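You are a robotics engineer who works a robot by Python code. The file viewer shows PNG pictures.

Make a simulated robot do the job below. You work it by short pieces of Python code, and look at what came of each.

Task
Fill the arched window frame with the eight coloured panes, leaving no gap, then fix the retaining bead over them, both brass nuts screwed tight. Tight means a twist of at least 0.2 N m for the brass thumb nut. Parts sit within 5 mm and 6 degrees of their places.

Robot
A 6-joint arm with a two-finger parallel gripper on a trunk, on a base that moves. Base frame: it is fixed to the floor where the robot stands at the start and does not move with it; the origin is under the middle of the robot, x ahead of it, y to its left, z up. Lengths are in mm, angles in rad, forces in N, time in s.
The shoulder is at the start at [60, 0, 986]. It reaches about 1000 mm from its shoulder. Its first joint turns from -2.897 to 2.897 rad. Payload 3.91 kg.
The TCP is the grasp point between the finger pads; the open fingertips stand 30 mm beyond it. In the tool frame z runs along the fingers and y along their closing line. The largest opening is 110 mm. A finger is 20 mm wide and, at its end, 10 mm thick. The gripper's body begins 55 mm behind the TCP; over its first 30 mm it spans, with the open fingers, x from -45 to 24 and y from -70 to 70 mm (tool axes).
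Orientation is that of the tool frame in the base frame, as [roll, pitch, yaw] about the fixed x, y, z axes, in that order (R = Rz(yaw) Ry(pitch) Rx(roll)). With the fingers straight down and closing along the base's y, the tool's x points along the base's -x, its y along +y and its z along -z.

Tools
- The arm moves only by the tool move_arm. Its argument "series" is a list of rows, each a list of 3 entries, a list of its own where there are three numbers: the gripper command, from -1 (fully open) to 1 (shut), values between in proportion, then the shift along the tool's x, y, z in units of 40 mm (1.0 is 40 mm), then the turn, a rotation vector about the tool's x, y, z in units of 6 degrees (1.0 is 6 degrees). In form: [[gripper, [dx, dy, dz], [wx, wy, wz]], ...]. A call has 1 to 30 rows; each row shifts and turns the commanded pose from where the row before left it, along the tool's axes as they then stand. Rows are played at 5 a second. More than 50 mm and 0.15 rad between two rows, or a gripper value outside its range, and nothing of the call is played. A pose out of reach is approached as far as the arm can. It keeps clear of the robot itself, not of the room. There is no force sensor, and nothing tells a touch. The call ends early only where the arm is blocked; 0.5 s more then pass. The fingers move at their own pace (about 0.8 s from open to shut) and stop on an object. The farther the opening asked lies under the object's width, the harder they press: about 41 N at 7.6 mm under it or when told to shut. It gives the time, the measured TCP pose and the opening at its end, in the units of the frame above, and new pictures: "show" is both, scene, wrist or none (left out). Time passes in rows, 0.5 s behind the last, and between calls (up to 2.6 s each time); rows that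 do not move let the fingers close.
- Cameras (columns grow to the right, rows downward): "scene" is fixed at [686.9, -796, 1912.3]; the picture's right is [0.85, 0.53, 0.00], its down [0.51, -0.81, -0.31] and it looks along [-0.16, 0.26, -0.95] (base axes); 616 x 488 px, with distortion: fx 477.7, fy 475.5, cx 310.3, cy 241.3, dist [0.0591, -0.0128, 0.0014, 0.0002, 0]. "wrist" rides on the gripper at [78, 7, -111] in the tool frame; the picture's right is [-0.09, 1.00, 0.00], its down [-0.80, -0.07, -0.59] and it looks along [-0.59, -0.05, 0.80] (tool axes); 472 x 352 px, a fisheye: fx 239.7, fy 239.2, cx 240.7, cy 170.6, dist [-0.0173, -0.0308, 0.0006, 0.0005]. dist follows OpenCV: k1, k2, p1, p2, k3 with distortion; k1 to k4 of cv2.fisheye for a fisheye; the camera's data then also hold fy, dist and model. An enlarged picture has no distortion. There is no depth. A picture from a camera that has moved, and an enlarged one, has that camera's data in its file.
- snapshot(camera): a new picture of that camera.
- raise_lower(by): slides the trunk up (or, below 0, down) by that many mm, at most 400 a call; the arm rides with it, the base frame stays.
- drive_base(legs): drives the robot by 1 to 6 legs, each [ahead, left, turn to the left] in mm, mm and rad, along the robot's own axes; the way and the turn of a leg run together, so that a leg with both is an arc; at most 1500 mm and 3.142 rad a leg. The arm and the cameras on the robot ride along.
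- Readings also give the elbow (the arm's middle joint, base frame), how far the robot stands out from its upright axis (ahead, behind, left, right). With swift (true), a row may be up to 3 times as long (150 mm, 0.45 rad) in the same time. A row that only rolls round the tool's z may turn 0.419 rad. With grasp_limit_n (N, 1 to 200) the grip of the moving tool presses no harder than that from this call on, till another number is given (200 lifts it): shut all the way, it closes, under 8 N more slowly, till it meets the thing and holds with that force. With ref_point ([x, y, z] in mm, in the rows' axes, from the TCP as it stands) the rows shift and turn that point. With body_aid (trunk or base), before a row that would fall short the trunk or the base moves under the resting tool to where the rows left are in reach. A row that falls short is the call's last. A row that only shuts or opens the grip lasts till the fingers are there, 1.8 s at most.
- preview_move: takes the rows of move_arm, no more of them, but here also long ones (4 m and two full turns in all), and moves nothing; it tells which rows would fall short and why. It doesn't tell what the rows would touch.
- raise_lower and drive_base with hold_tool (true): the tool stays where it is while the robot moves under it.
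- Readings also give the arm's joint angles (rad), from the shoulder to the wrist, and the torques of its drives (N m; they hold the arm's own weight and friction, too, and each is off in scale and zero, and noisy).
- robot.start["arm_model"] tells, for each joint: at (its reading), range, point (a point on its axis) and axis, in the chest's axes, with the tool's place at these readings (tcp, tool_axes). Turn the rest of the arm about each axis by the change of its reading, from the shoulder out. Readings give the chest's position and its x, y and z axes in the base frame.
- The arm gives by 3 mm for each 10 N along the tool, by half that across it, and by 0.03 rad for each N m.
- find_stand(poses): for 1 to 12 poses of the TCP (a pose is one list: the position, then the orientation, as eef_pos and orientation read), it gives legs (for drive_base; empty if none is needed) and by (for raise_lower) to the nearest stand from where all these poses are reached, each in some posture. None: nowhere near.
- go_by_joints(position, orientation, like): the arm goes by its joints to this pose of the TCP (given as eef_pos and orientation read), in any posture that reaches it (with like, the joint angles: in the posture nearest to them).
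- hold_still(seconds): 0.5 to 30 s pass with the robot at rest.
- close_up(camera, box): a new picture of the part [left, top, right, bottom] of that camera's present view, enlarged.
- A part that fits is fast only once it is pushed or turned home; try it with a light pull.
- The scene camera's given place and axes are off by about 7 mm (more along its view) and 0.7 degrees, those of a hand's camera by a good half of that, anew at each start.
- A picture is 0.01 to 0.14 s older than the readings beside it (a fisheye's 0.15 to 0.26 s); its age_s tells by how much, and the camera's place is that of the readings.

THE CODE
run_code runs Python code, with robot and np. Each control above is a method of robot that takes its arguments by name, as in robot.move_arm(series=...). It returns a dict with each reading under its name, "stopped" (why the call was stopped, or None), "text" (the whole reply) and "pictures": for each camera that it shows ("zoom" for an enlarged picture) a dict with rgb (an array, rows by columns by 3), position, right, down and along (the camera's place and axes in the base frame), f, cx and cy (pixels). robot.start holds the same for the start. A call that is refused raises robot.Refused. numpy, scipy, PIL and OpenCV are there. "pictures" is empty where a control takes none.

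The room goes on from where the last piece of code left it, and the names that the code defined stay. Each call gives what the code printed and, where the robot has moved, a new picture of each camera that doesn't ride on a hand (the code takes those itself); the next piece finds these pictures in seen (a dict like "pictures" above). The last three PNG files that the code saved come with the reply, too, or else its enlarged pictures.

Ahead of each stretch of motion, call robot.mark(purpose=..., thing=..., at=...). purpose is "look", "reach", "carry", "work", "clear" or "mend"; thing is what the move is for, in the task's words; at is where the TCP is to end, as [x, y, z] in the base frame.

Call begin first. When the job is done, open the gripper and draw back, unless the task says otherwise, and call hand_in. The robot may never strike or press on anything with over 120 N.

Request:
begin()

```text
The code runs in /workdir/runs/start0.
t: 0.0
eef_pos: [505.4, 32.0, 1019.7]
orientation: [-3.141, 0.001, -3.141]
finger_gap: 110.1
joint angles: [-0.202, 0.457, 0.0, 1.491, 0.005, 1.21, 0.201]
joint torques: [-0.58, -23.05, 0.05, -5.6, -0.69, 0.12, 0.01]
elbow: [201.9, 28.8, 1394.1]
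trunk travel left (down, up): [-401.0, 139.0]
robot x, y, heading: [1.8, -0.8, -0.002]
stands out: [550.0, 284.0, 281.0, 280.0]
chest position: [-16.6, 1.1, 986.7]
chest axes: [[0.9999, 0.0003, 0.0163], [-0.0002, 1.0, -0.0025], [-0.0163, 0.0025, 0.9999]]
at 0 s; pictures: scene
```

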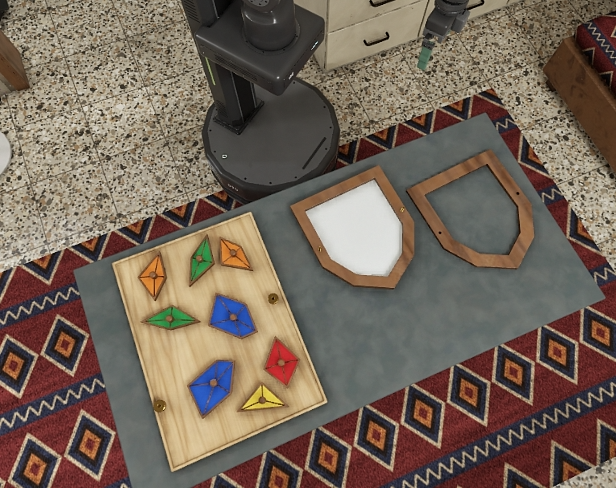

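```python
import json
print({k:v for k,v in robot.start.items() if k not in('pictures',)})
print(robot.start['pictures'].keys())
for k,p in robot.start['pictures'].items():
    print(k,{a:b for a,b in p.items() if a!='rgb'})
from PIL import Image
r=robot.close_up(camera='scene',box=[100,200,340,480])
print(r['text']); print({a:b for a,b in r['pictures']['zoom'].items() if a!='rgb'}, r['pictures']['zoom']['rgb'].shape)
r2=robot.close_up(camera='scene',box=[280,140,420,300])
r3=robot.close_up(camera='scene',box=[400,135,550,285])
```

```text
{'stopped': None, 'text': 't: 0.0\neef_pos: [505.4, 32.0, 1019.7]\norientation: [-3.141, 0.001, -3.141]\nfinger_gap: 110.1\njoint angles: [-0.202, 0.457, 0.0, 1.491, 0.005, 1.21, 0.201]\njoint torques: [-0.58, -23.05, 0.05, -5.6, -0.69, 0.12, 0.01]\nelbow: [201.9, 28.8, 1394.1]\ntrunk travel left (down, up): [-401.0, 139.0]\nrobot x, y, heading: [1.8, -0.8, -0.002]\nstands out: [550.0, 284.0, 281.0, 280.0]\nchest position: [-16.6, 1.1, 986.7]\nchest axes: [[0.9999, 0.0003, 0.0163], [-0.0002, 1.0, -0.0025], [-0.0163, 0.0025, 0.9999]]', 't': 0.0, 'eef_pos': [505.4, 32.0, 1019.7], 'orientation': [-3.141, 0.001, -3.141], 'finger_gap': 110.1, 'joint angles': [-0.202, 0.457, 0.0, 1.491, 0.005, 1.21, 0.201], 'joint torques': [-0.58, -23.05, 0.05, -5.6, -0.69, 0.12, 0.01], 'elbow': [201.9, 28.8, 1394.1], 'trunk travel left (down, up)': [-401.0, 139.0], 'robot x, y, heading': [1.8, -0.8, -0.002], 'stands out': [550.0, 284.0, 281.0, 280.0], 'chest position': [-16.6, 1.1, 986.7], 'chest axes': [[0.9999, 0.0003, 0.0163], [-0.0002, 1.0, -0.0025], [-0.0163, 0.0025, 0.9999]], 'arm_model': {'at': [-0.20228, 0.45675, 0.0, 1.48999, 0.00524, 1.20934, 0.20019], 'range': [[-2.86234, 2.86234], [-1.46608, 2.05949], [0.0, 0.0], [0.03491, 2.6529], [-2.86234,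 2.86234], [-2.00713, 2.00713], [-3.00197, 3.00197]], 'point': [[73.1, -2.0, -183.5], [76.0, -2.4, -3.5], [133.6, 8.7, 111.4], [224.5, 25.6, 402.2], [310.0, 43.7, 312.0], [544.5, 25.8, 218.0], [542.3, 26.2, 148.0]], 'axis': [[-0.0163, 0.0025, -0.9999], [-0.2008, 0.9796, 0.0057], [0.0, 0.0, 0.0], [-0.2008, 0.9796, 0.0057], [0.9052, 0.1877, -0.3814], [-0.1988, 0.98, 0.0106], [-0.0314, 0.0044, -0.9995]], 'slides': [False, False, False, False, False, False, False], 'tcp': [538.1, 26.8, 13.1], 'tool_axes': [[-0.9995, -0.0001, 0.0314], [0.0, 1.0, 0.0044], [-0.0314, 0.0044, -0.9995]]}}
dict_keys(['scene', 'wrist'])
scene {'position': array([ 686.9, -796. , 1912.3]), 'right': array([0.8463, 0.5327, 0.    ]), 'down': array([ 0.5068, -0.8052, -0.3079]), 'along': array([-0.164 ,  0.2606, -0.9514]), 'f': 477.7, 'cx': 310.3, 'cy': 241.3, 'fy': 475.5, 'dist': array([ 0.0591, -0.0128,  0.0014,  0.0002,  0.    ]), 'model': 'radial', 'age_s': 0.04}
wrist {'position': array([ 427. ,   40.1, 1131.6]), 'right': array([8.810e-02, 9.961e-01, 2.000e-04]), 'down': array([ 0.801 , -0.0709,  0.5944]), 'along': array([ 0.5922, -0.0523, -0.8041]), 'f': 239.7, 'cx': 240.7, 'cy': 170.6, 'fy': 239.2, 'dist': array([-0.0173, -0.0308,  0.0006,  0.0005]), 'model': 'fisheye', 'age_s': 0.239}
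1.76 times; it has an f, cx and cy of its own
{'position': array([ 686.9, -796. , 1912.3]), 'right': array([0.8463, 0.5327, 0.    ]), 'down': array([ 0.5068, -0.8052, -0.3079]), 'along': array([-0.164 ,  0.2606, -0.9514]), 'f': 839.5, 'cx': 464.7, 'cy': 72.7, 'age_s': 0.04} (488, 616, 3)
at 0 s; pictures: 002_zoom.png, 003_zoom.png, 004_zoom.png
```

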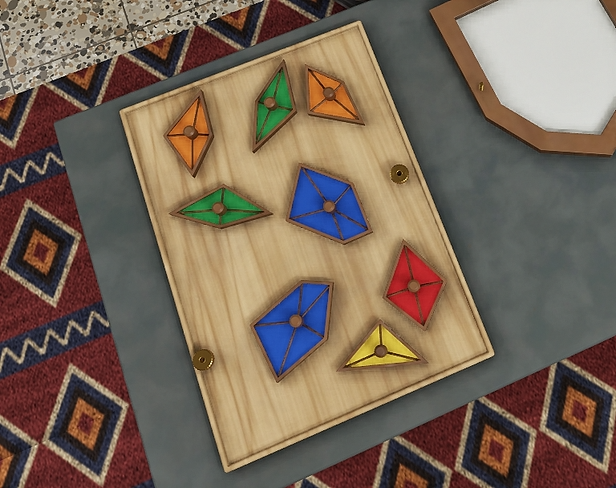

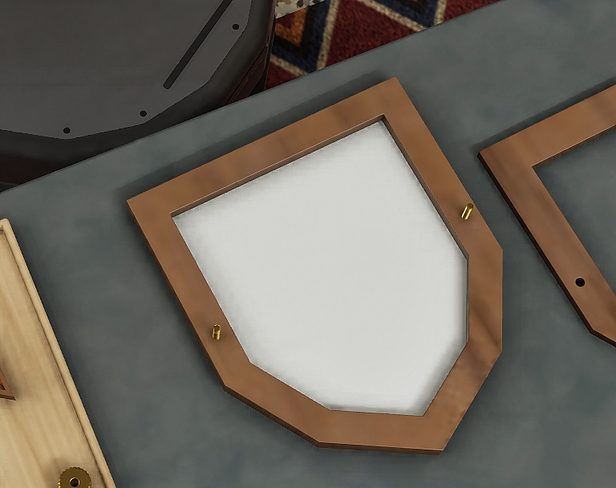

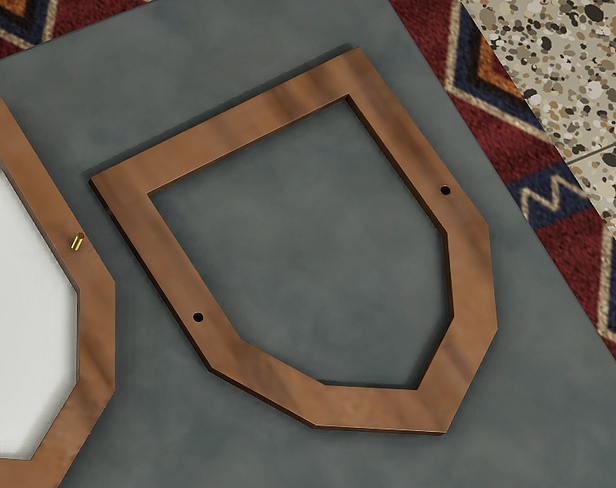

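```python
w=robot.snapshot(camera='wrist')
Image.fromarray(w['pictures']['wrist']['rgb']).resize((944,704),Image.LANCZOS).save('w0.png')
r=robot.close_up(camera='scene',box=[125,225,265,335])
Image.fromarray(r['pictures']['zoom']['rgb']).save('a.png')
r=robot.close_up(camera='scene',box=[175,325,315,435])
Image.fromarray(r['pictures']['zoom']['rgb']).save('b.png')
print(w['text'])
```

```text
taken
at 0 s; pictures: w0.png, a.png, b.png
```

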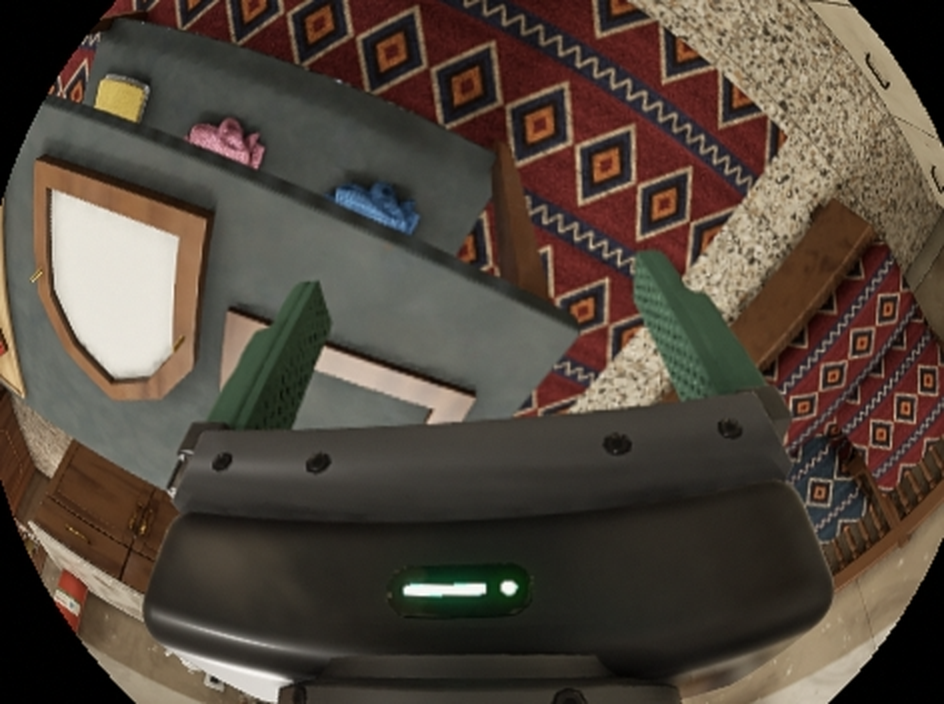

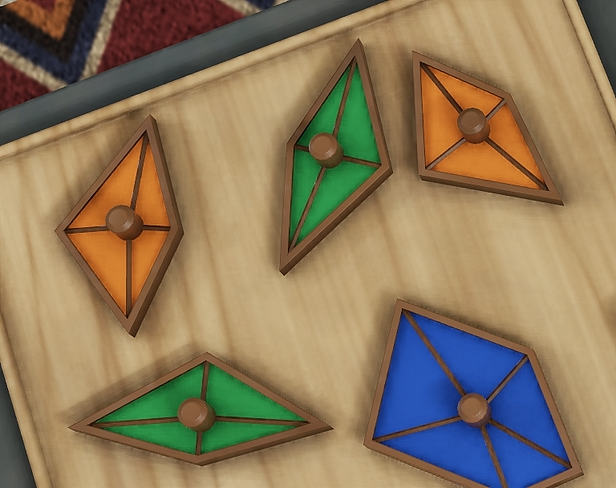

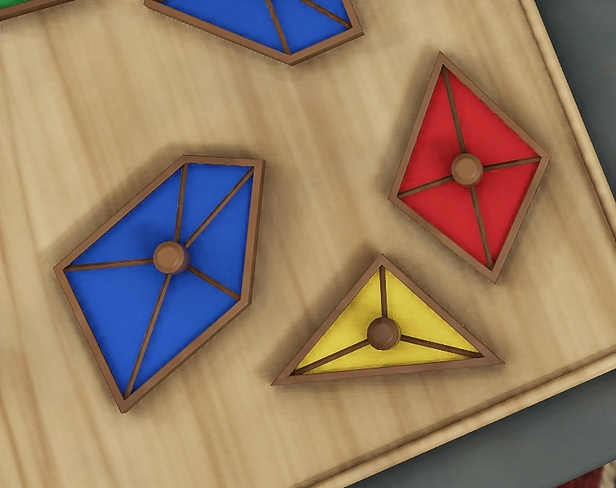

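```python
import cv2, numpy as np
from PIL import Image, ImageDraw
from scipy.spatial.transform import Rotation as Rot
np.set_printoptions(precision=2,suppress=True,linewidth=160)
def camR(c):
    R=np.array([c['right'],c['down'],c['along']],float).T
    u,s,vt=np.linalg.svd(R); return u@vt
def rays(c,uv):
    uv=np.atleast_2d(np.array(uv,float))
    K=np.array([[c['f'],0,c['cx']],[0,c.get('fy',c['f']),c['cy']],[0,0,1.]])
    m=c.get('model')
    if m=='fisheye':
        n=cv2.fisheye.undistortPoints(uv.reshape(-1,1,2),K,np.array(c['dist'],float)).reshape(-1,2)
    elif m=='radial':
        n=cv2.undistortPoints(uv.reshape(-1,1,2),K,np.array(c['dist'],float)).reshape(-1,2)
    else:
        n=(uv-[c['cx'],c['cy']])/[c['f'],c.get('fy',c['f'])]
    d=np.c_[n,np.ones(len(n))]@camR(c).T
    return d/np.linalg.norm(d,axis=1)[:,None]
def onz(c,uv,z):
    d=rays(c,uv); p=np.array(c['position'],float)
    return p+d*((z-p[2])/d[:,2])[:,None]
def proj(c,P):
    P=np.atleast_2d(np.array(P,float)); q=(P-c['position'])@camR(c)
    K=np.array([[c['f'],0,c['cx']],[0,c.get('fy',c['f']),c['cy']],[0,0,1.]])
    m=c.get('model')
    if m=='fisheye':
        r=np.hypot(q[:,0],q[:,1]); th=np.arctan2(r,q[:,2]); k=c['dist']
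        td=th*(1+k[0]*th**2+k[1]*th**4+k[2]*th**6+k[3]*th**8)
        s=td/np.maximum(r,1e-9)
        return np.c_[K[0,0]*q[:,0]*s+K[0,2],K[1,1]*q[:,1]*s+K[1,2]]
    if m=='radial':
        return cv2.projectPoints(q,np.zeros(3),np.zeros(3),K,np.array(c['dist'],float))[0].reshape(-1,2)
    return np.c_[K[0,0]*q[:,0]/q[:,2]+K[0,2],K[1,1]*q[:,1]/q[:,2]+K[1,2]]
def tri(obs):
    A=np.zeros((3,3));b=np.zeros(3)
    for c,uv in obs:
        d=rays(c,uv)[0]; M=np.eye(3)-np.outer(d,d); A+=M; b+=M@np.array(c['position'])
    P=np.linalg.solve(A,b)
    e=[np.linalg.norm(np.cross(P-np.array(c['position']),rays(c,uv)[0])) for c,uv in obs]
    return P,np.array(e)
def zoom(cam,box,name=None):
    r=robot.close_up(camera=cam,box=[int(b) for b in box]); c=r['pictures']['zoom']
    if name: Image.fromarray(c['rgb']).save(name)
    return c
S0=robot.start['pictures']['scene']; W0=w['pictures']['wrist']
zw1=zoom('wrist',[5,70,125,210],'zw1.png')
zw2=zoom('wrist',[100,120,260,240],'zw2.png')
print({a:b for a,b in zw1.items() if a!='rgb'},zw1['rgb'].shape)
zf=zoom('scene',[280,155,430,295],'zf.png')
```

```text
{'position': array([ 427. ,   40.1, 1131.6]), 'right': array([0.09, 1.  , 0.  ]), 'down': array([ 0.8 , -0.07,  0.59]), 'along': array([ 0.59, -0.05, -0.8 ]), 'f': 193.7, 'cx': 415.3, 'cy': 415.3, 'age_s': 0.239} (472, 472, 3)
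at 0 s; pictures: zw1.png, zw2.png, zf.png
```

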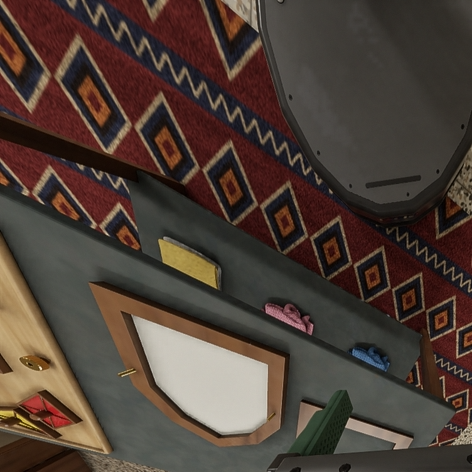

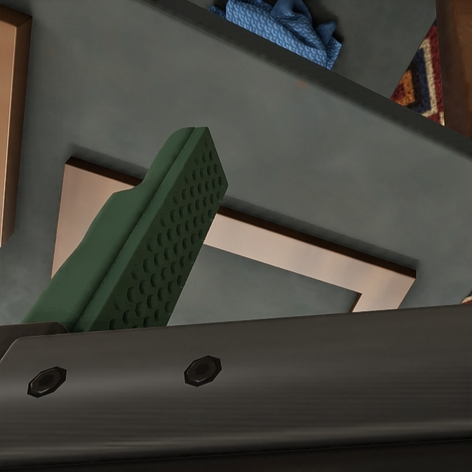

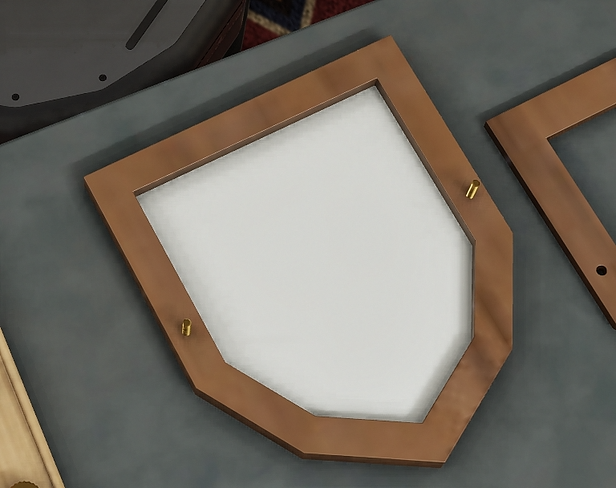

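```python
for a,b in [((85,177),(90,283)),((391,36),(289,354)),((135,192),(122,311)),((378,79),(269,364)),((486,123),(301,402))]:
    print(tri([(zf,a),(zw1,b)]))
zw3=zoom('wrist',[10,70,70,130],'zw3.png')
zw4=zoom('wrist',[55,90,115,150],'zw4.png')
zw5=zoom('wrist',[10,120,110,210],'zw5.png')
for z in (zw3,zw4,zw5):print({a:b for a,b in z.items() if a!='rgb'})
```

```text
(array([ 399.06, -434.75,  788.45]), array([1.24, 1.24]))
(array([ 529.91, -207.19,  770.13]), array([0.5, 0.5]))
(array([ 436.36, -425.06,  787.75]), array([1., 1.]))
(array([ 541.47, -247.92,  779.27]), array([0.4, 0.4]))
(array([ 629.78, -231.12,  772.27]), array([3.61, 3.61]))
{'position': array([ 427. ,   40.1, 1131.6]), 'right': array([0.09, 1.  , 0.  ]), 'down': array([ 0.8 , -0.07,  0.59]), 'along': array([ 0.59, -0.05, -0.8 ]), 'f': 244.5, 'cx': 524.3, 'cy': 524.3, 'age_s': 0.239}
{'position': array([ 427. ,   40.1, 1131.6]), 'right': array([0.09, 1.  , 0.  ]), 'down': array([ 0.8 , -0.07,  0.59]), 'along': array([ 0.59, -0.05, -0.8 ]), 'f': 935.1, 'cx': 1019.0, 'cy': 502.5, 'age_s': 0.239}
{'position': array([ 427. ,   40.1, 1131.6]), 'right': array([0.09, 1.  , 0.  ]), 'down': array([ 0.8 , -0.07,  0.59]), 'along': array([ 0.59, -0.05, -0.8 ]), 'f': 447.3, 'cx': 745.8, 'cy': 255.1, 'age_s': 0.239}
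at 0 s; pictures: zw3.png, zw4.png, zw5.png
```

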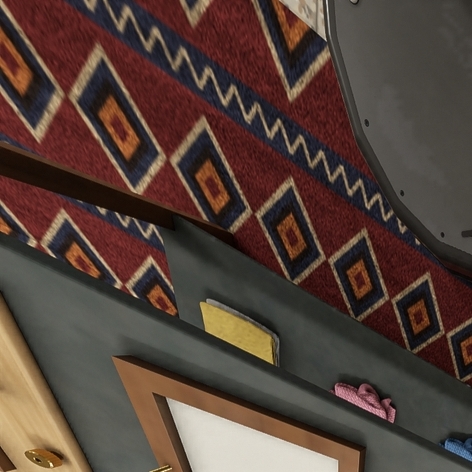

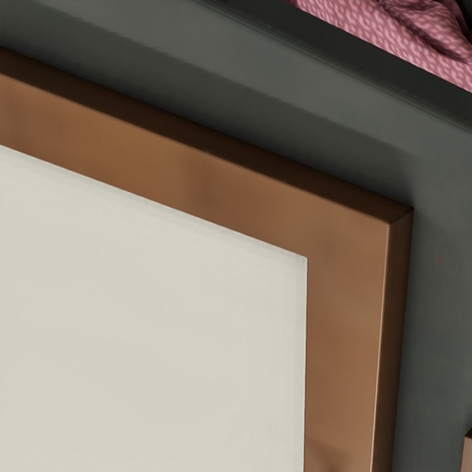

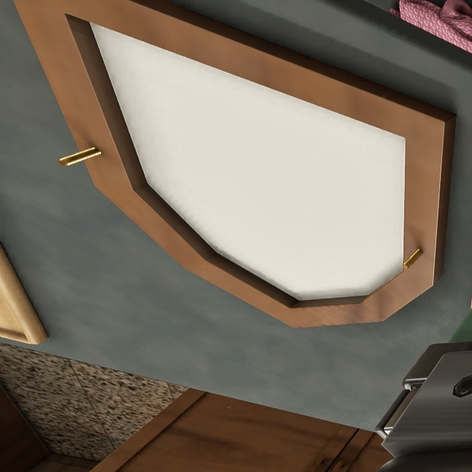

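```python
print(tri([(zf,(391,36)),(zw4,(389,226))]))
print(tri([(zf,(378,79)),(zw4,(307,258))]))
print(tri([(zf,(135,192)),(zw5,(66,14))]))
print(tri([(zf,(85,177)),(zw3,(113,357))]))
print(tri([(zf,(186,322)),(zw5,(62,162))]), tri([(zf,(475,184)),(zw5,(407,264))]))
print(tri([(zf,(423,423)),(zw5,(300,307))]))
def topview(c,z,x0,x1,y0,y1,s=2.0):
    # rows: x increasing downward ; cols: y increasing to right (seen from above: x down,y right is right-handed)
    xs=np.arange(x0,x1,1/s); ys=np.arange(y0,y1,1/s)
    X,Y=np.meshgrid(xs,ys,indexing='ij')
    P=np.c_[X.ravel(),Y.ravel(),np.full(X.size,z)]
    uv=proj(c,P).astype(np.float32)
    q=(P-c['position'])@camR(c); uv[q[:,2]<=0]=-10
    return cv2.remap(c['rgb'],uv[:,0].reshape(X.shape),uv[:,1].reshape(X.shape),cv2.INTER_CUBIC)
Image.fromarray(topview(S0,770,0,1100,-1150,150,0.8)).save('top.png')
```

```text
(array([ 532.43, -211.96,  780.21]), array([0.72, 0.72]))
(array([ 541.76, -249.  ,  781.51]), array([0.4, 0.4]))
(array([ 436.3 , -425.36,  788.61]), array([1.25, 1.25]))
(array([ 398.93, -434.83,  788.68]), array([1.42, 1.42]))
(array([ 525.84, -496.02,  812.93]), array([1.05, 1.05])) (array([ 647.2 , -293.82,  804.96]), array([2.96, 2.96]))
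(array([ 704.54, -460.18,  783.2 ]), array([5.43, 5.43]))
at 0 s; pictures: top.png
```

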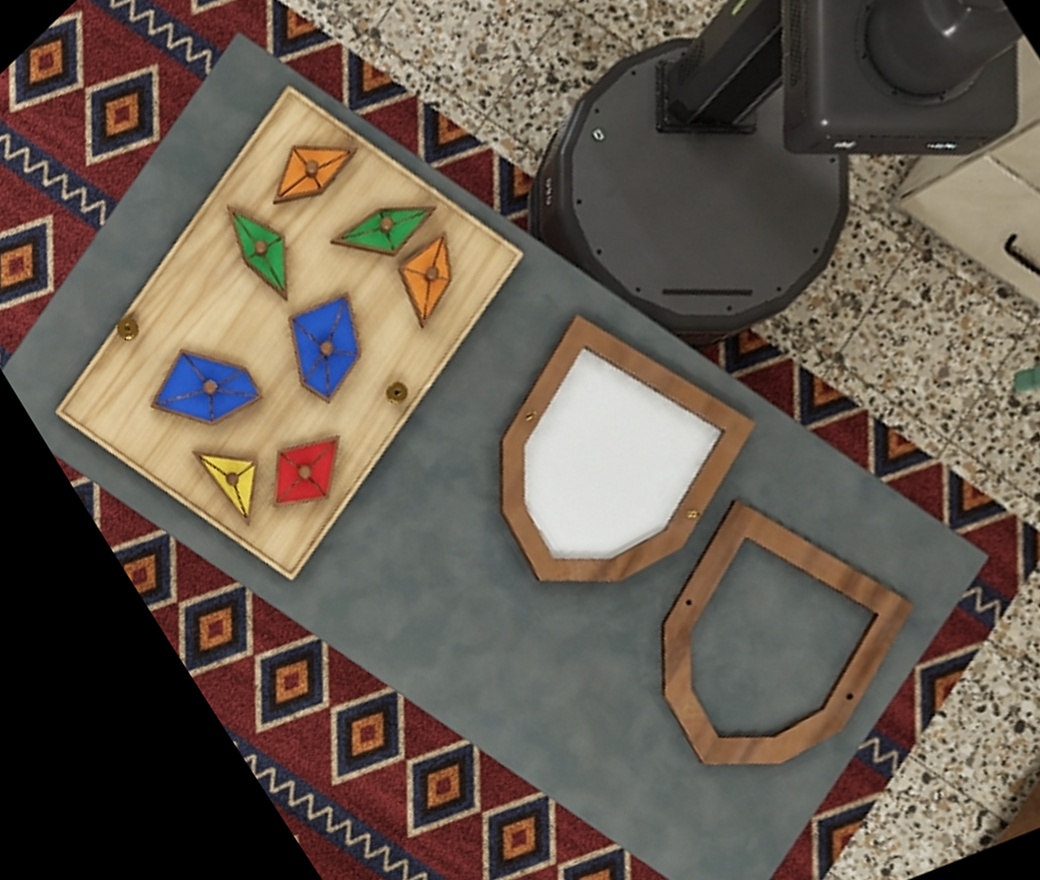

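```python
pane_px={'o1':(153,276),'g2':(201,258),'o2':(234,254),'g1':(170,318),'b1':(232,317),'b2':(213,384),'y':(262,400),'r':(281,362)}
ZS={}
for k,(u,v) in pane_px.items():
    ZS[k]=zoom('scene',[u-51,v-40,u+51,v+40])
def crop_top(c,ctr,z,half=80,s=4):
    return topview(c,z,ctr[0]-half,ctr[0]+half,ctr[1]-half,ctr[1]+half,s)
ctr={k:np.round(onz(S0,v,785)[0][:2]) for k,v in pane_px.items()}
print(ctr)
ks=list(pane_px)
for j in range(2):
    ims=[ZS[k]['rgb'] for k in ks[4*j:4*j+4]]
    Image.fromarray(np.vstack([np.hstack(ims[:2]),np.hstack(ims[2:])])).save(f'p{j}.png')
print(ZS['o1']['f'])
```

```text
{'o1': array([ 219., -764.]), 'g2': array([ 289., -666.]), 'o2': array([ 352., -615.]), 'g1': array([ 315., -823.]), 'b1': array([ 437., -744.]), 'b2': array([ 488., -890.]), 'y': array([ 600., -860.]), 'r': array([ 591., -769.])}
2911.2
at 0 s; pictures: p0.png, p1.png
```

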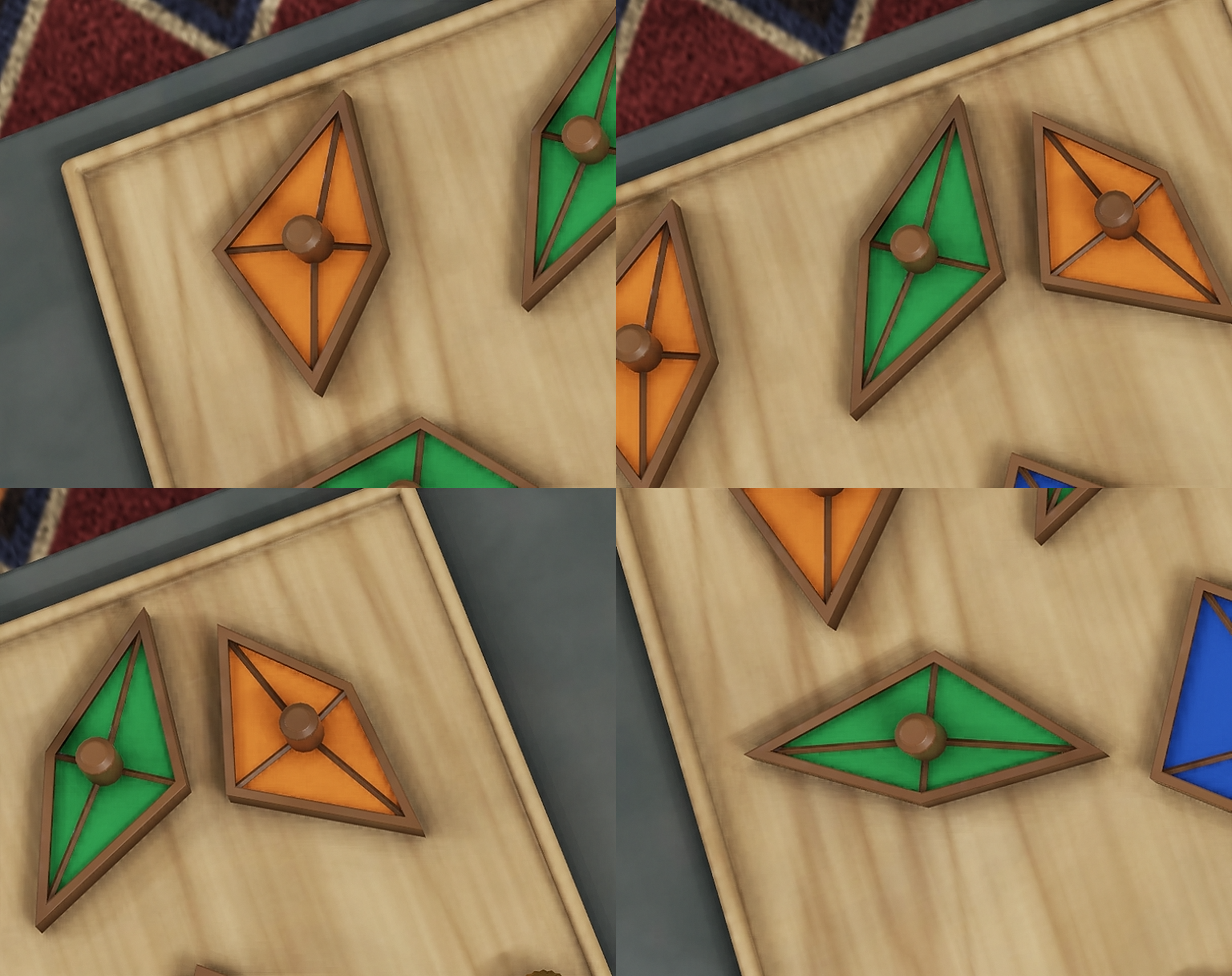

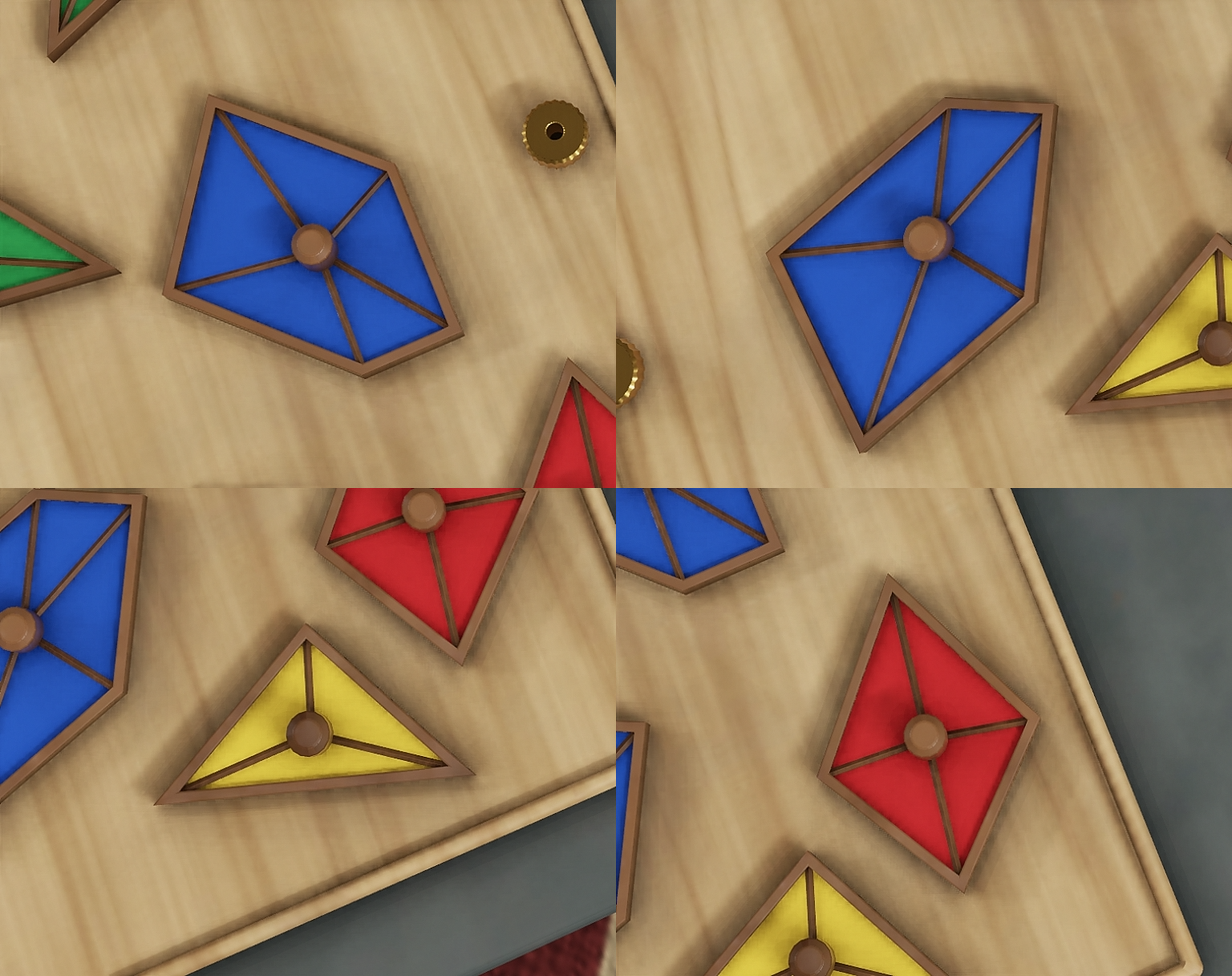

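```python
pc={'o1':[(344,91),(382,249),(314,388),(212,250)],'g2':[(342,95),(385,271),(234,412),(245,238)],
'o2':[(218,137),(349,194),(423,341),(226,307)],'g1':[(319,163),(490,266),(308,314),(129,266)],
'b1':[(209,95),(391,162),(462,333),(363,374),(163,291)],'b2':[(329,98),(439,103),(419,301),(245,452),(150,254)],
'y':[(306,136),(474,285),(155,316)],'r':[(274,86),(424,229),(347,403),(201,287)]}
kn={'o1':(304,236),'g2':(293,244),'o2':(298,234),'g1':(300,245),'b1':(312,243),'b2':(308,238),'y':(307,245),'r':(309,247)}
def area(P): return 0.5*np.sum(P[:,0]*np.roll(P[:,1],-1)-P[:,1]*np.roll(P[:,0],-1))
def ccw(P): return P if area(P)>0 else P[::-1]
def descr(P):
    e=np.roll(P,-1,0)-P; L=np.linalg.norm(e,axis=1); a=np.arctan2(e[:,1],e[:,0])
    ang=180-np.degrees((a-np.roll(a,1)+np.pi)%(2*np.pi)-np.pi)
    return L,ang
def centroid(P):
    Q=np.roll(P,-1,0); cr=P[:,0]*Q[:,1]-Q[:,0]*P[:,1]
    return ((P+Q)*cr[:,None]).sum(0)/(3*cr.sum())
PS={k:ccw(onz(ZS[k],v,785)[:,:2]) for k,v in pc.items()}
for k,P in PS.items(): print(k,*descr(P),round(area(P)),centroid(P),onz(ZS[k],kn[k],805)[0,:2])
FI=ccw(onz(zf,[(135,192),(378,79),(475,241),(474,340),(423,423),(316,416),(226,363)],785)[:,:2])
print(FI,*descr(FI),area(FI),sum(area(P) for P in PS.values()))
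```

```text
o1 [72.1  59.83 69.   80.48] [105.35  60.73 140.89  53.03] 4100 [ 219.11 -762.41] [ 224.71 -762.19]
g2 [71.65 80.65 78.01 70.34] [149.16  45.09 119.25  46.5 ] 4036 [ 291.68 -669.64] [ 291.91 -671.31]
o2 [81.   69.72 60.02 72.5 ] [105.92  52.27 141.78  60.03] 4118 [ 350.84 -617.94] [ 352.14 -616.71]
g1 [73.17 71.1  80.36 80.57] [ 44.43 150.44  44.95 120.19] 4082 [ 317.8  -822.75] [ 320.12 -823.93]
b1 [84.94 40.57 72.95 77.76 78.17] [102.23 135.52  88.21 134.46  79.58] 7817 [ 435.51 -744.02] [ 442.55 -743.89]
b2 [79.77 80.15 71.26 41.61 84.57] [101.68  79.3  133.98  89.35 135.69] 7985 [ 489.23 -892.29] [ 490.06 -885.86]
y [117.06  82.22  82.67] [44.62 44.93 90.45] 3399 [ 601.11 -858.89] [ 601.15 -858.69]
r [69.55 69.07 78.95 79.12] [107.87  77.23 108.54  66.36] 5204 [ 592.18 -769.21] [ 593.28 -769.92]
[[ 560.58 -499.32]
 [ 633.87 -498.64]
 [ 699.63 -463.19]
 [ 700.61 -391.17]
 [ 665.21 -325.23]
 [ 541.84 -250.82]
 [ 436.76 -424.06]] [ 73.29  74.71  72.03  74.84 144.07 202.62 144.9 ] [148.18 152.2  119.11 150.99 149.32  90.15  90.05] 42108.337990459695 40740.505401943345
at 0 s; pictures: none, as the robot has not moved
```

```python
import time
zn1=zoom('scene',[272-25,298-20,272+25,298+20]); zn2=zoom('scene',[159-25,406-20,159+25,406+20])
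zs1=zoom('scene',[320-25,250-20,320+25,250+20]); zs2=zoom('scene',[402-25,210-20,402+25,210+20])
Image.fromarray(np.vstack([np.hstack([zn1['rgb'],zn2['rgb']]),np.hstack([zs1['rgb'],zs2['rgb']])])).save('n.png')
zb=zoom('scene',[400,135,550,285])
print('table corner',tri([(S0,(486,113)),(W0,(290,164))]))
E=onz(S0,[(74,270),(486,113),(604,297)],765); print(E)
ud=(E[1]-E[0])[:2]; ud/=np.linalg.norm(ud); nd=np.array([ud[1],-ud[0]]); print(ud,nd,E[0,:2]@nd,np.arctan2(nd[1],nd[0]))
print('nuts',onz(S0,[(272,298),(159,406)],785))
print('holes',onz(zb,[(198,317),(445,190)],775))
poses=[[410,-990,810,np.pi,0,np.pi-0.6],[600,-860,870,np.pi,0,np.pi-0.6],[753,-288,860,np.pi,0,np.pi-0.6],[350,-615,820,np.pi,0,np.pi-0.6],[650,-290,850,np.pi,0,np.pi-0.6]]
print(robot.find_stand(poses=poses)['text'])
```

```text
table corner (array([701.18, 110.92, 742.25]), array([5.28, 5.28]))
[[  39.57 -851.74  765.  ]
 [ 698.06   87.79  765.  ]
 [1156.09 -226.91  765.  ]]
[0.57 0.82] [ 0.82 -0.57] 521.2537980166825 -0.611312082271706
nuts [[ 491.3  -656.7   785.  ]
 [ 414.29 -989.21  785.  ]]
holes [[ 753.38 -291.91  775.  ]
 [ 870.41  -91.9   775.  ]]
legs: [[0.0, -375.0, 0.0]]
by: 0.0
at 0 s; pictures: scene, n.png
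```

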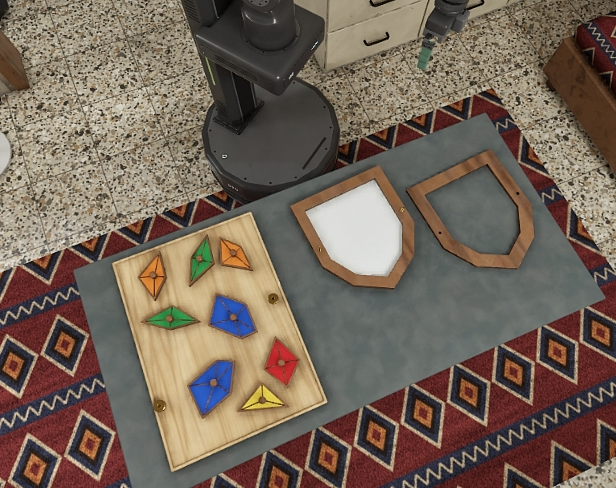

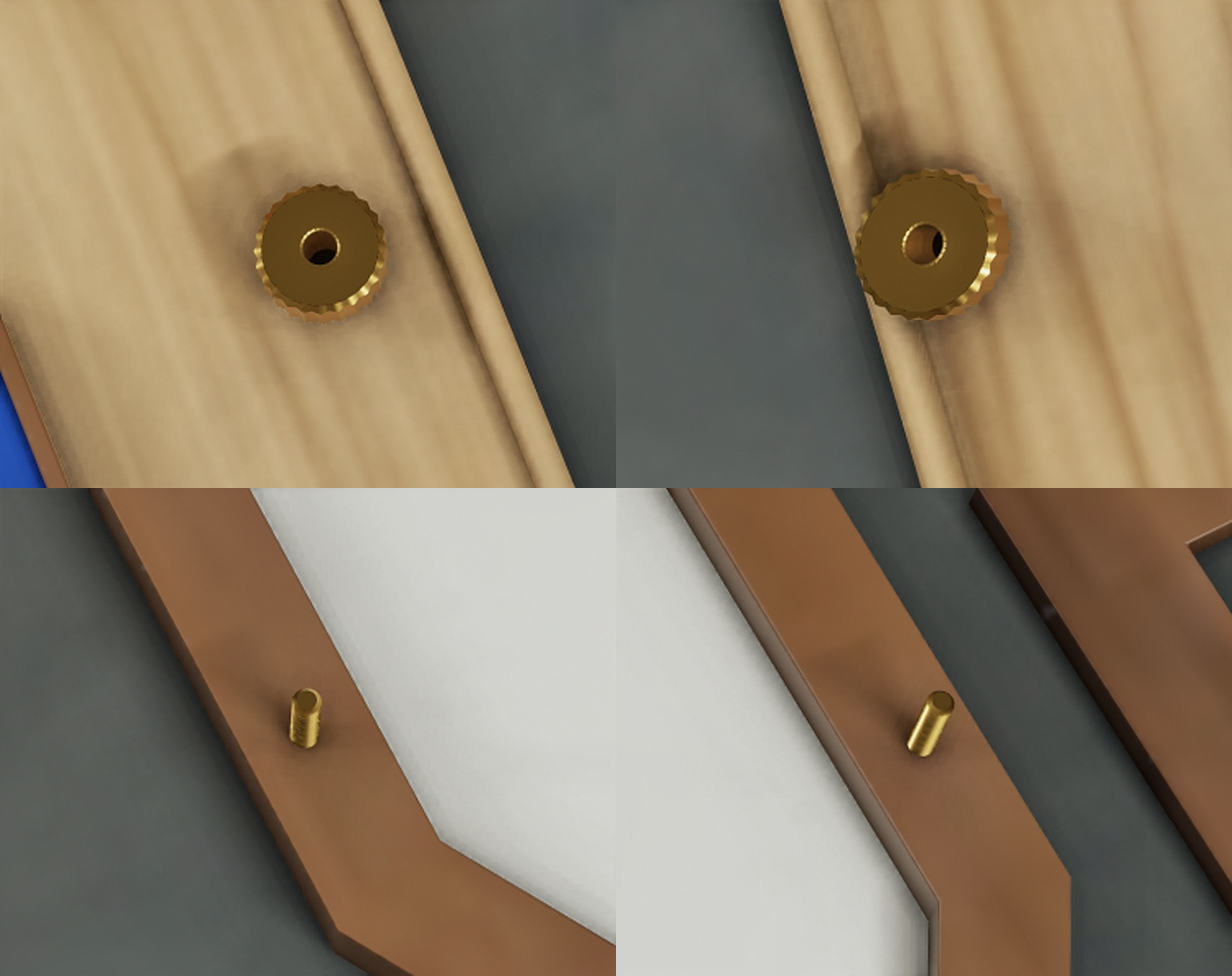

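```python
th=-0.611; d=190*nd-230*ud
V=np.array([[np.sin(th)/th,-(1-np.cos(th))/th],[(1-np.cos(th))/th,np.sin(th)/th]])
v=np.linalg.solve(V,d); print(d,v)
robot.mark(purpose='reach',thing='coloured panes',at=[455,-561,1020])
r=robot.drive_base(legs=[[float(v[0]),float(v[1]),th]])
print(r['text'])
last=r
W1=robot.snapshot(camera='wrist')['pictures']['wrist']
Image.fromarray(W1['rgb']).resize((944,704),Image.LANCZOS).save('w.png')
print({a:b for a,b in W1.items() if a!='rgb'})
```

```text
[  23.58 -297.4 ] [ 113.7  -280.88]
t: 2.7
eef_pos: [452.9, -564.5, 1020.8]
orientation: [-3.141, 0.004, 2.528]
finger_gap: 110.1
joint angles: [-0.213, 0.421, 0.0, 1.532, 0.0, 1.19, 0.213]
joint torques: [-0.22, -22.12, -0.17, -5.84, -0.75, 0.13, -0.09]
elbow: [192.8, -385.3, 1398.3]
trunk travel left (down, up): [-401.0, 139.0]
robot x, y, heading: [23.0, -298.5, -0.613]
stands out: [550.0, 281.0, 280.0, 280.0]
chest position: [18.5, -298.7, 991.5]
chest axes: [[0.8186, -0.5744, 0.004], [0.5744, 0.8186, 0.0008], [-0.0038, 0.0017, 1.0]]
{'position': array([ 393.1, -514.9, 1131.7]), 'right': array([0.64, 0.76, 0.  ]), 'down': array([ 0.61, -0.52,  0.6 ]), 'along': array([ 0.46, -0.38, -0.8 ]), 'f': 239.7, 'cx': 240.7, 'cy': 170.6, 'fy': 239.2, 'dist': array([-0.02, -0.03,  0.  ,  0.  ]), 'model': 'fisheye', 'age_s': 0.231}
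at 3 s; pictures: scene, w.png
```

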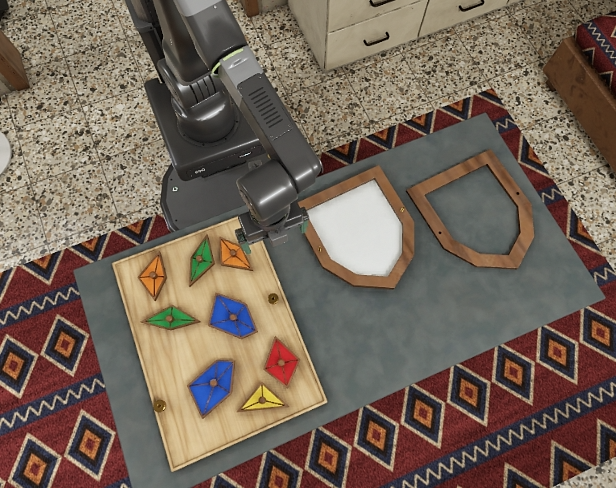

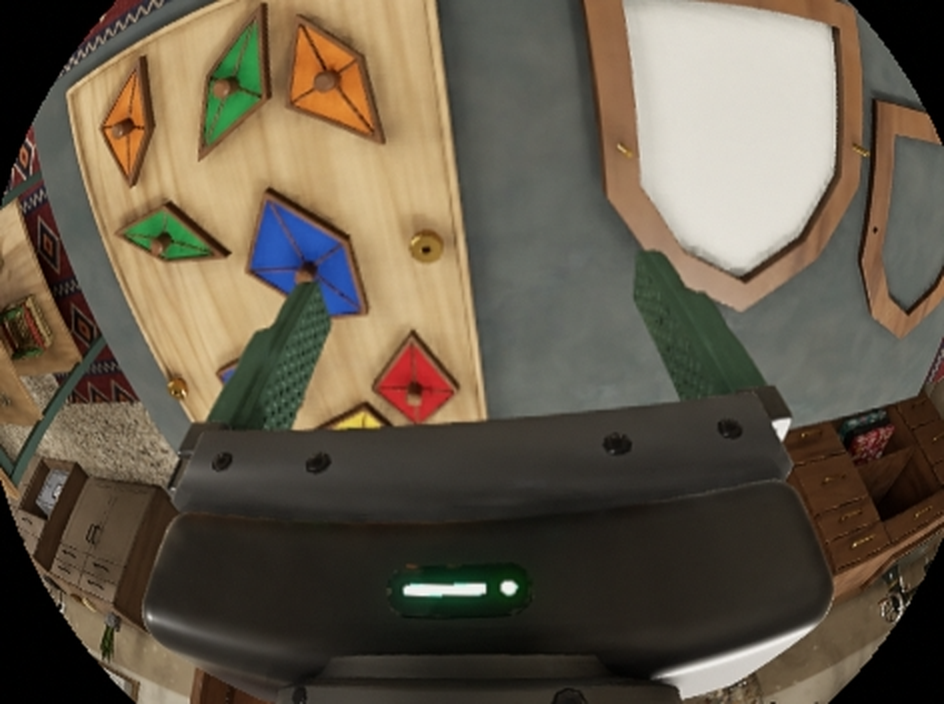

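```python
def pose_of(r):
    return np.array(r['eef_pos'],float), Rot.from_euler('xyz',r['orientation']).as_matrix()
def mount(r,c):
    p,R=pose_of(r); return R.T@(np.array(c['position'])-p), R.T@camR(c)
np.set_printoptions(precision=3,suppress=True,linewidth=160)
m0=mount(robot.start,W0); m1=mount(last,W1)
print(m0,m1,Rot.from_matrix(m0[1].T@m1[1]).as_rotvec())
print(repr(W1['position']),[float(x) for x in W1['right']],last['eef_pos'],last['orientation'])
def zoom_at(base,P,cam='wrist',pad=4,minw=0):
    uv=proj(base,P); lo=uv.min(0)-pad; hi=uv.max(0)+pad
    c=(lo+hi)/2; h=np.maximum((hi-lo)/2,minw/2); lo=c-h; hi=c+h
    H,Wd=base['rgb'].shape[:2]
    lo=np.clip(np.floor(lo),0,[Wd-8,H-8]); hi=np.clip(np.ceil(hi),lo+8,[Wd,H])
    return zoom(cam,[lo[0],lo[1],hi[0],hi[1]])
def P3(P,z): P=np.atleast_2d(P); return np.c_[P[:,:2],np.full(len(P),z)]
def sheet(ims,name,ncol=2):
    h=max(i.shape[0] for i in ims); w_=max(i.shape[1] for i in ims); n=len(ims); nr=(n+ncol-1)//ncol
    S=np.zeros((nr*h,ncol*w_,3),np.uint8)
    for j,i in enumerate(ims): S[j//ncol*h:j//ncol*h+i.shape[0],j%ncol*w_:j%ncol*w_+i.shape[1]]=i
    Image.fromarray(S).save(name)
Z1={k:zoom_at(W1,P3(PS[k],780),pad=6) for k in ['o1','g1','g2','o2','b1','r']}
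print({k:(v['f'],v['rgb'].shape) for k,v in Z1.items()})
sheet([v['rgb'] for v in Z1.values()],'a.png',3)
Z1['n1']=zoom('wrist',[213-20,123-15,213+20,123+15]); Z1['n2']=zoom('wrist',[89-15,194-15,89+15,194+15])
Z1['s1']=zoom('wrist',[313-20,75-15,313+20,75+15]); Z1['s2']=zoom('wrist',[428-15,75-15,428+15,75+15])
Z1['f1']=zoom('wrist',[130,125,190,185]); Z1['f2']=zoom('wrist',[305,115,365,175])
sheet([Z1[k]['rgb'] for k in ['n1','n2','s1','s2','f1','f2']],'b.png',3)
```

```text
(array([  78.283,    8.08 , -111.983]), array([[-0.089, -0.802, -0.591],
       [ 0.996, -0.072, -0.052],
       [-0.001, -0.594,  0.805]])) (array([  77.007,    6.053, -111.213]), array([[-0.087, -0.802, -0.591],
       [ 0.996, -0.07 , -0.051],
       [-0.   , -0.593,  0.805]])) [ 0.     0.001 -0.002]
array([ 393.1, -514.9, 1131.7]) [0.6447, 0.7644, 0.0] [452.9, -564.5, 1020.8] [-3.141, 0.004, 2.528]
{'o1': (632.2, (472, 472, 3)), 'g1': (864.7, (472, 472, 3)), 'g2': (641.0, (472, 472, 3)), 'o2': (877.6, (472, 472, 3)), 'b1': (1252.0, (472, 472, 3)), 'r': (1760.8, (472, 472, 3))}
at 3 s; pictures: a.png, b.png
```

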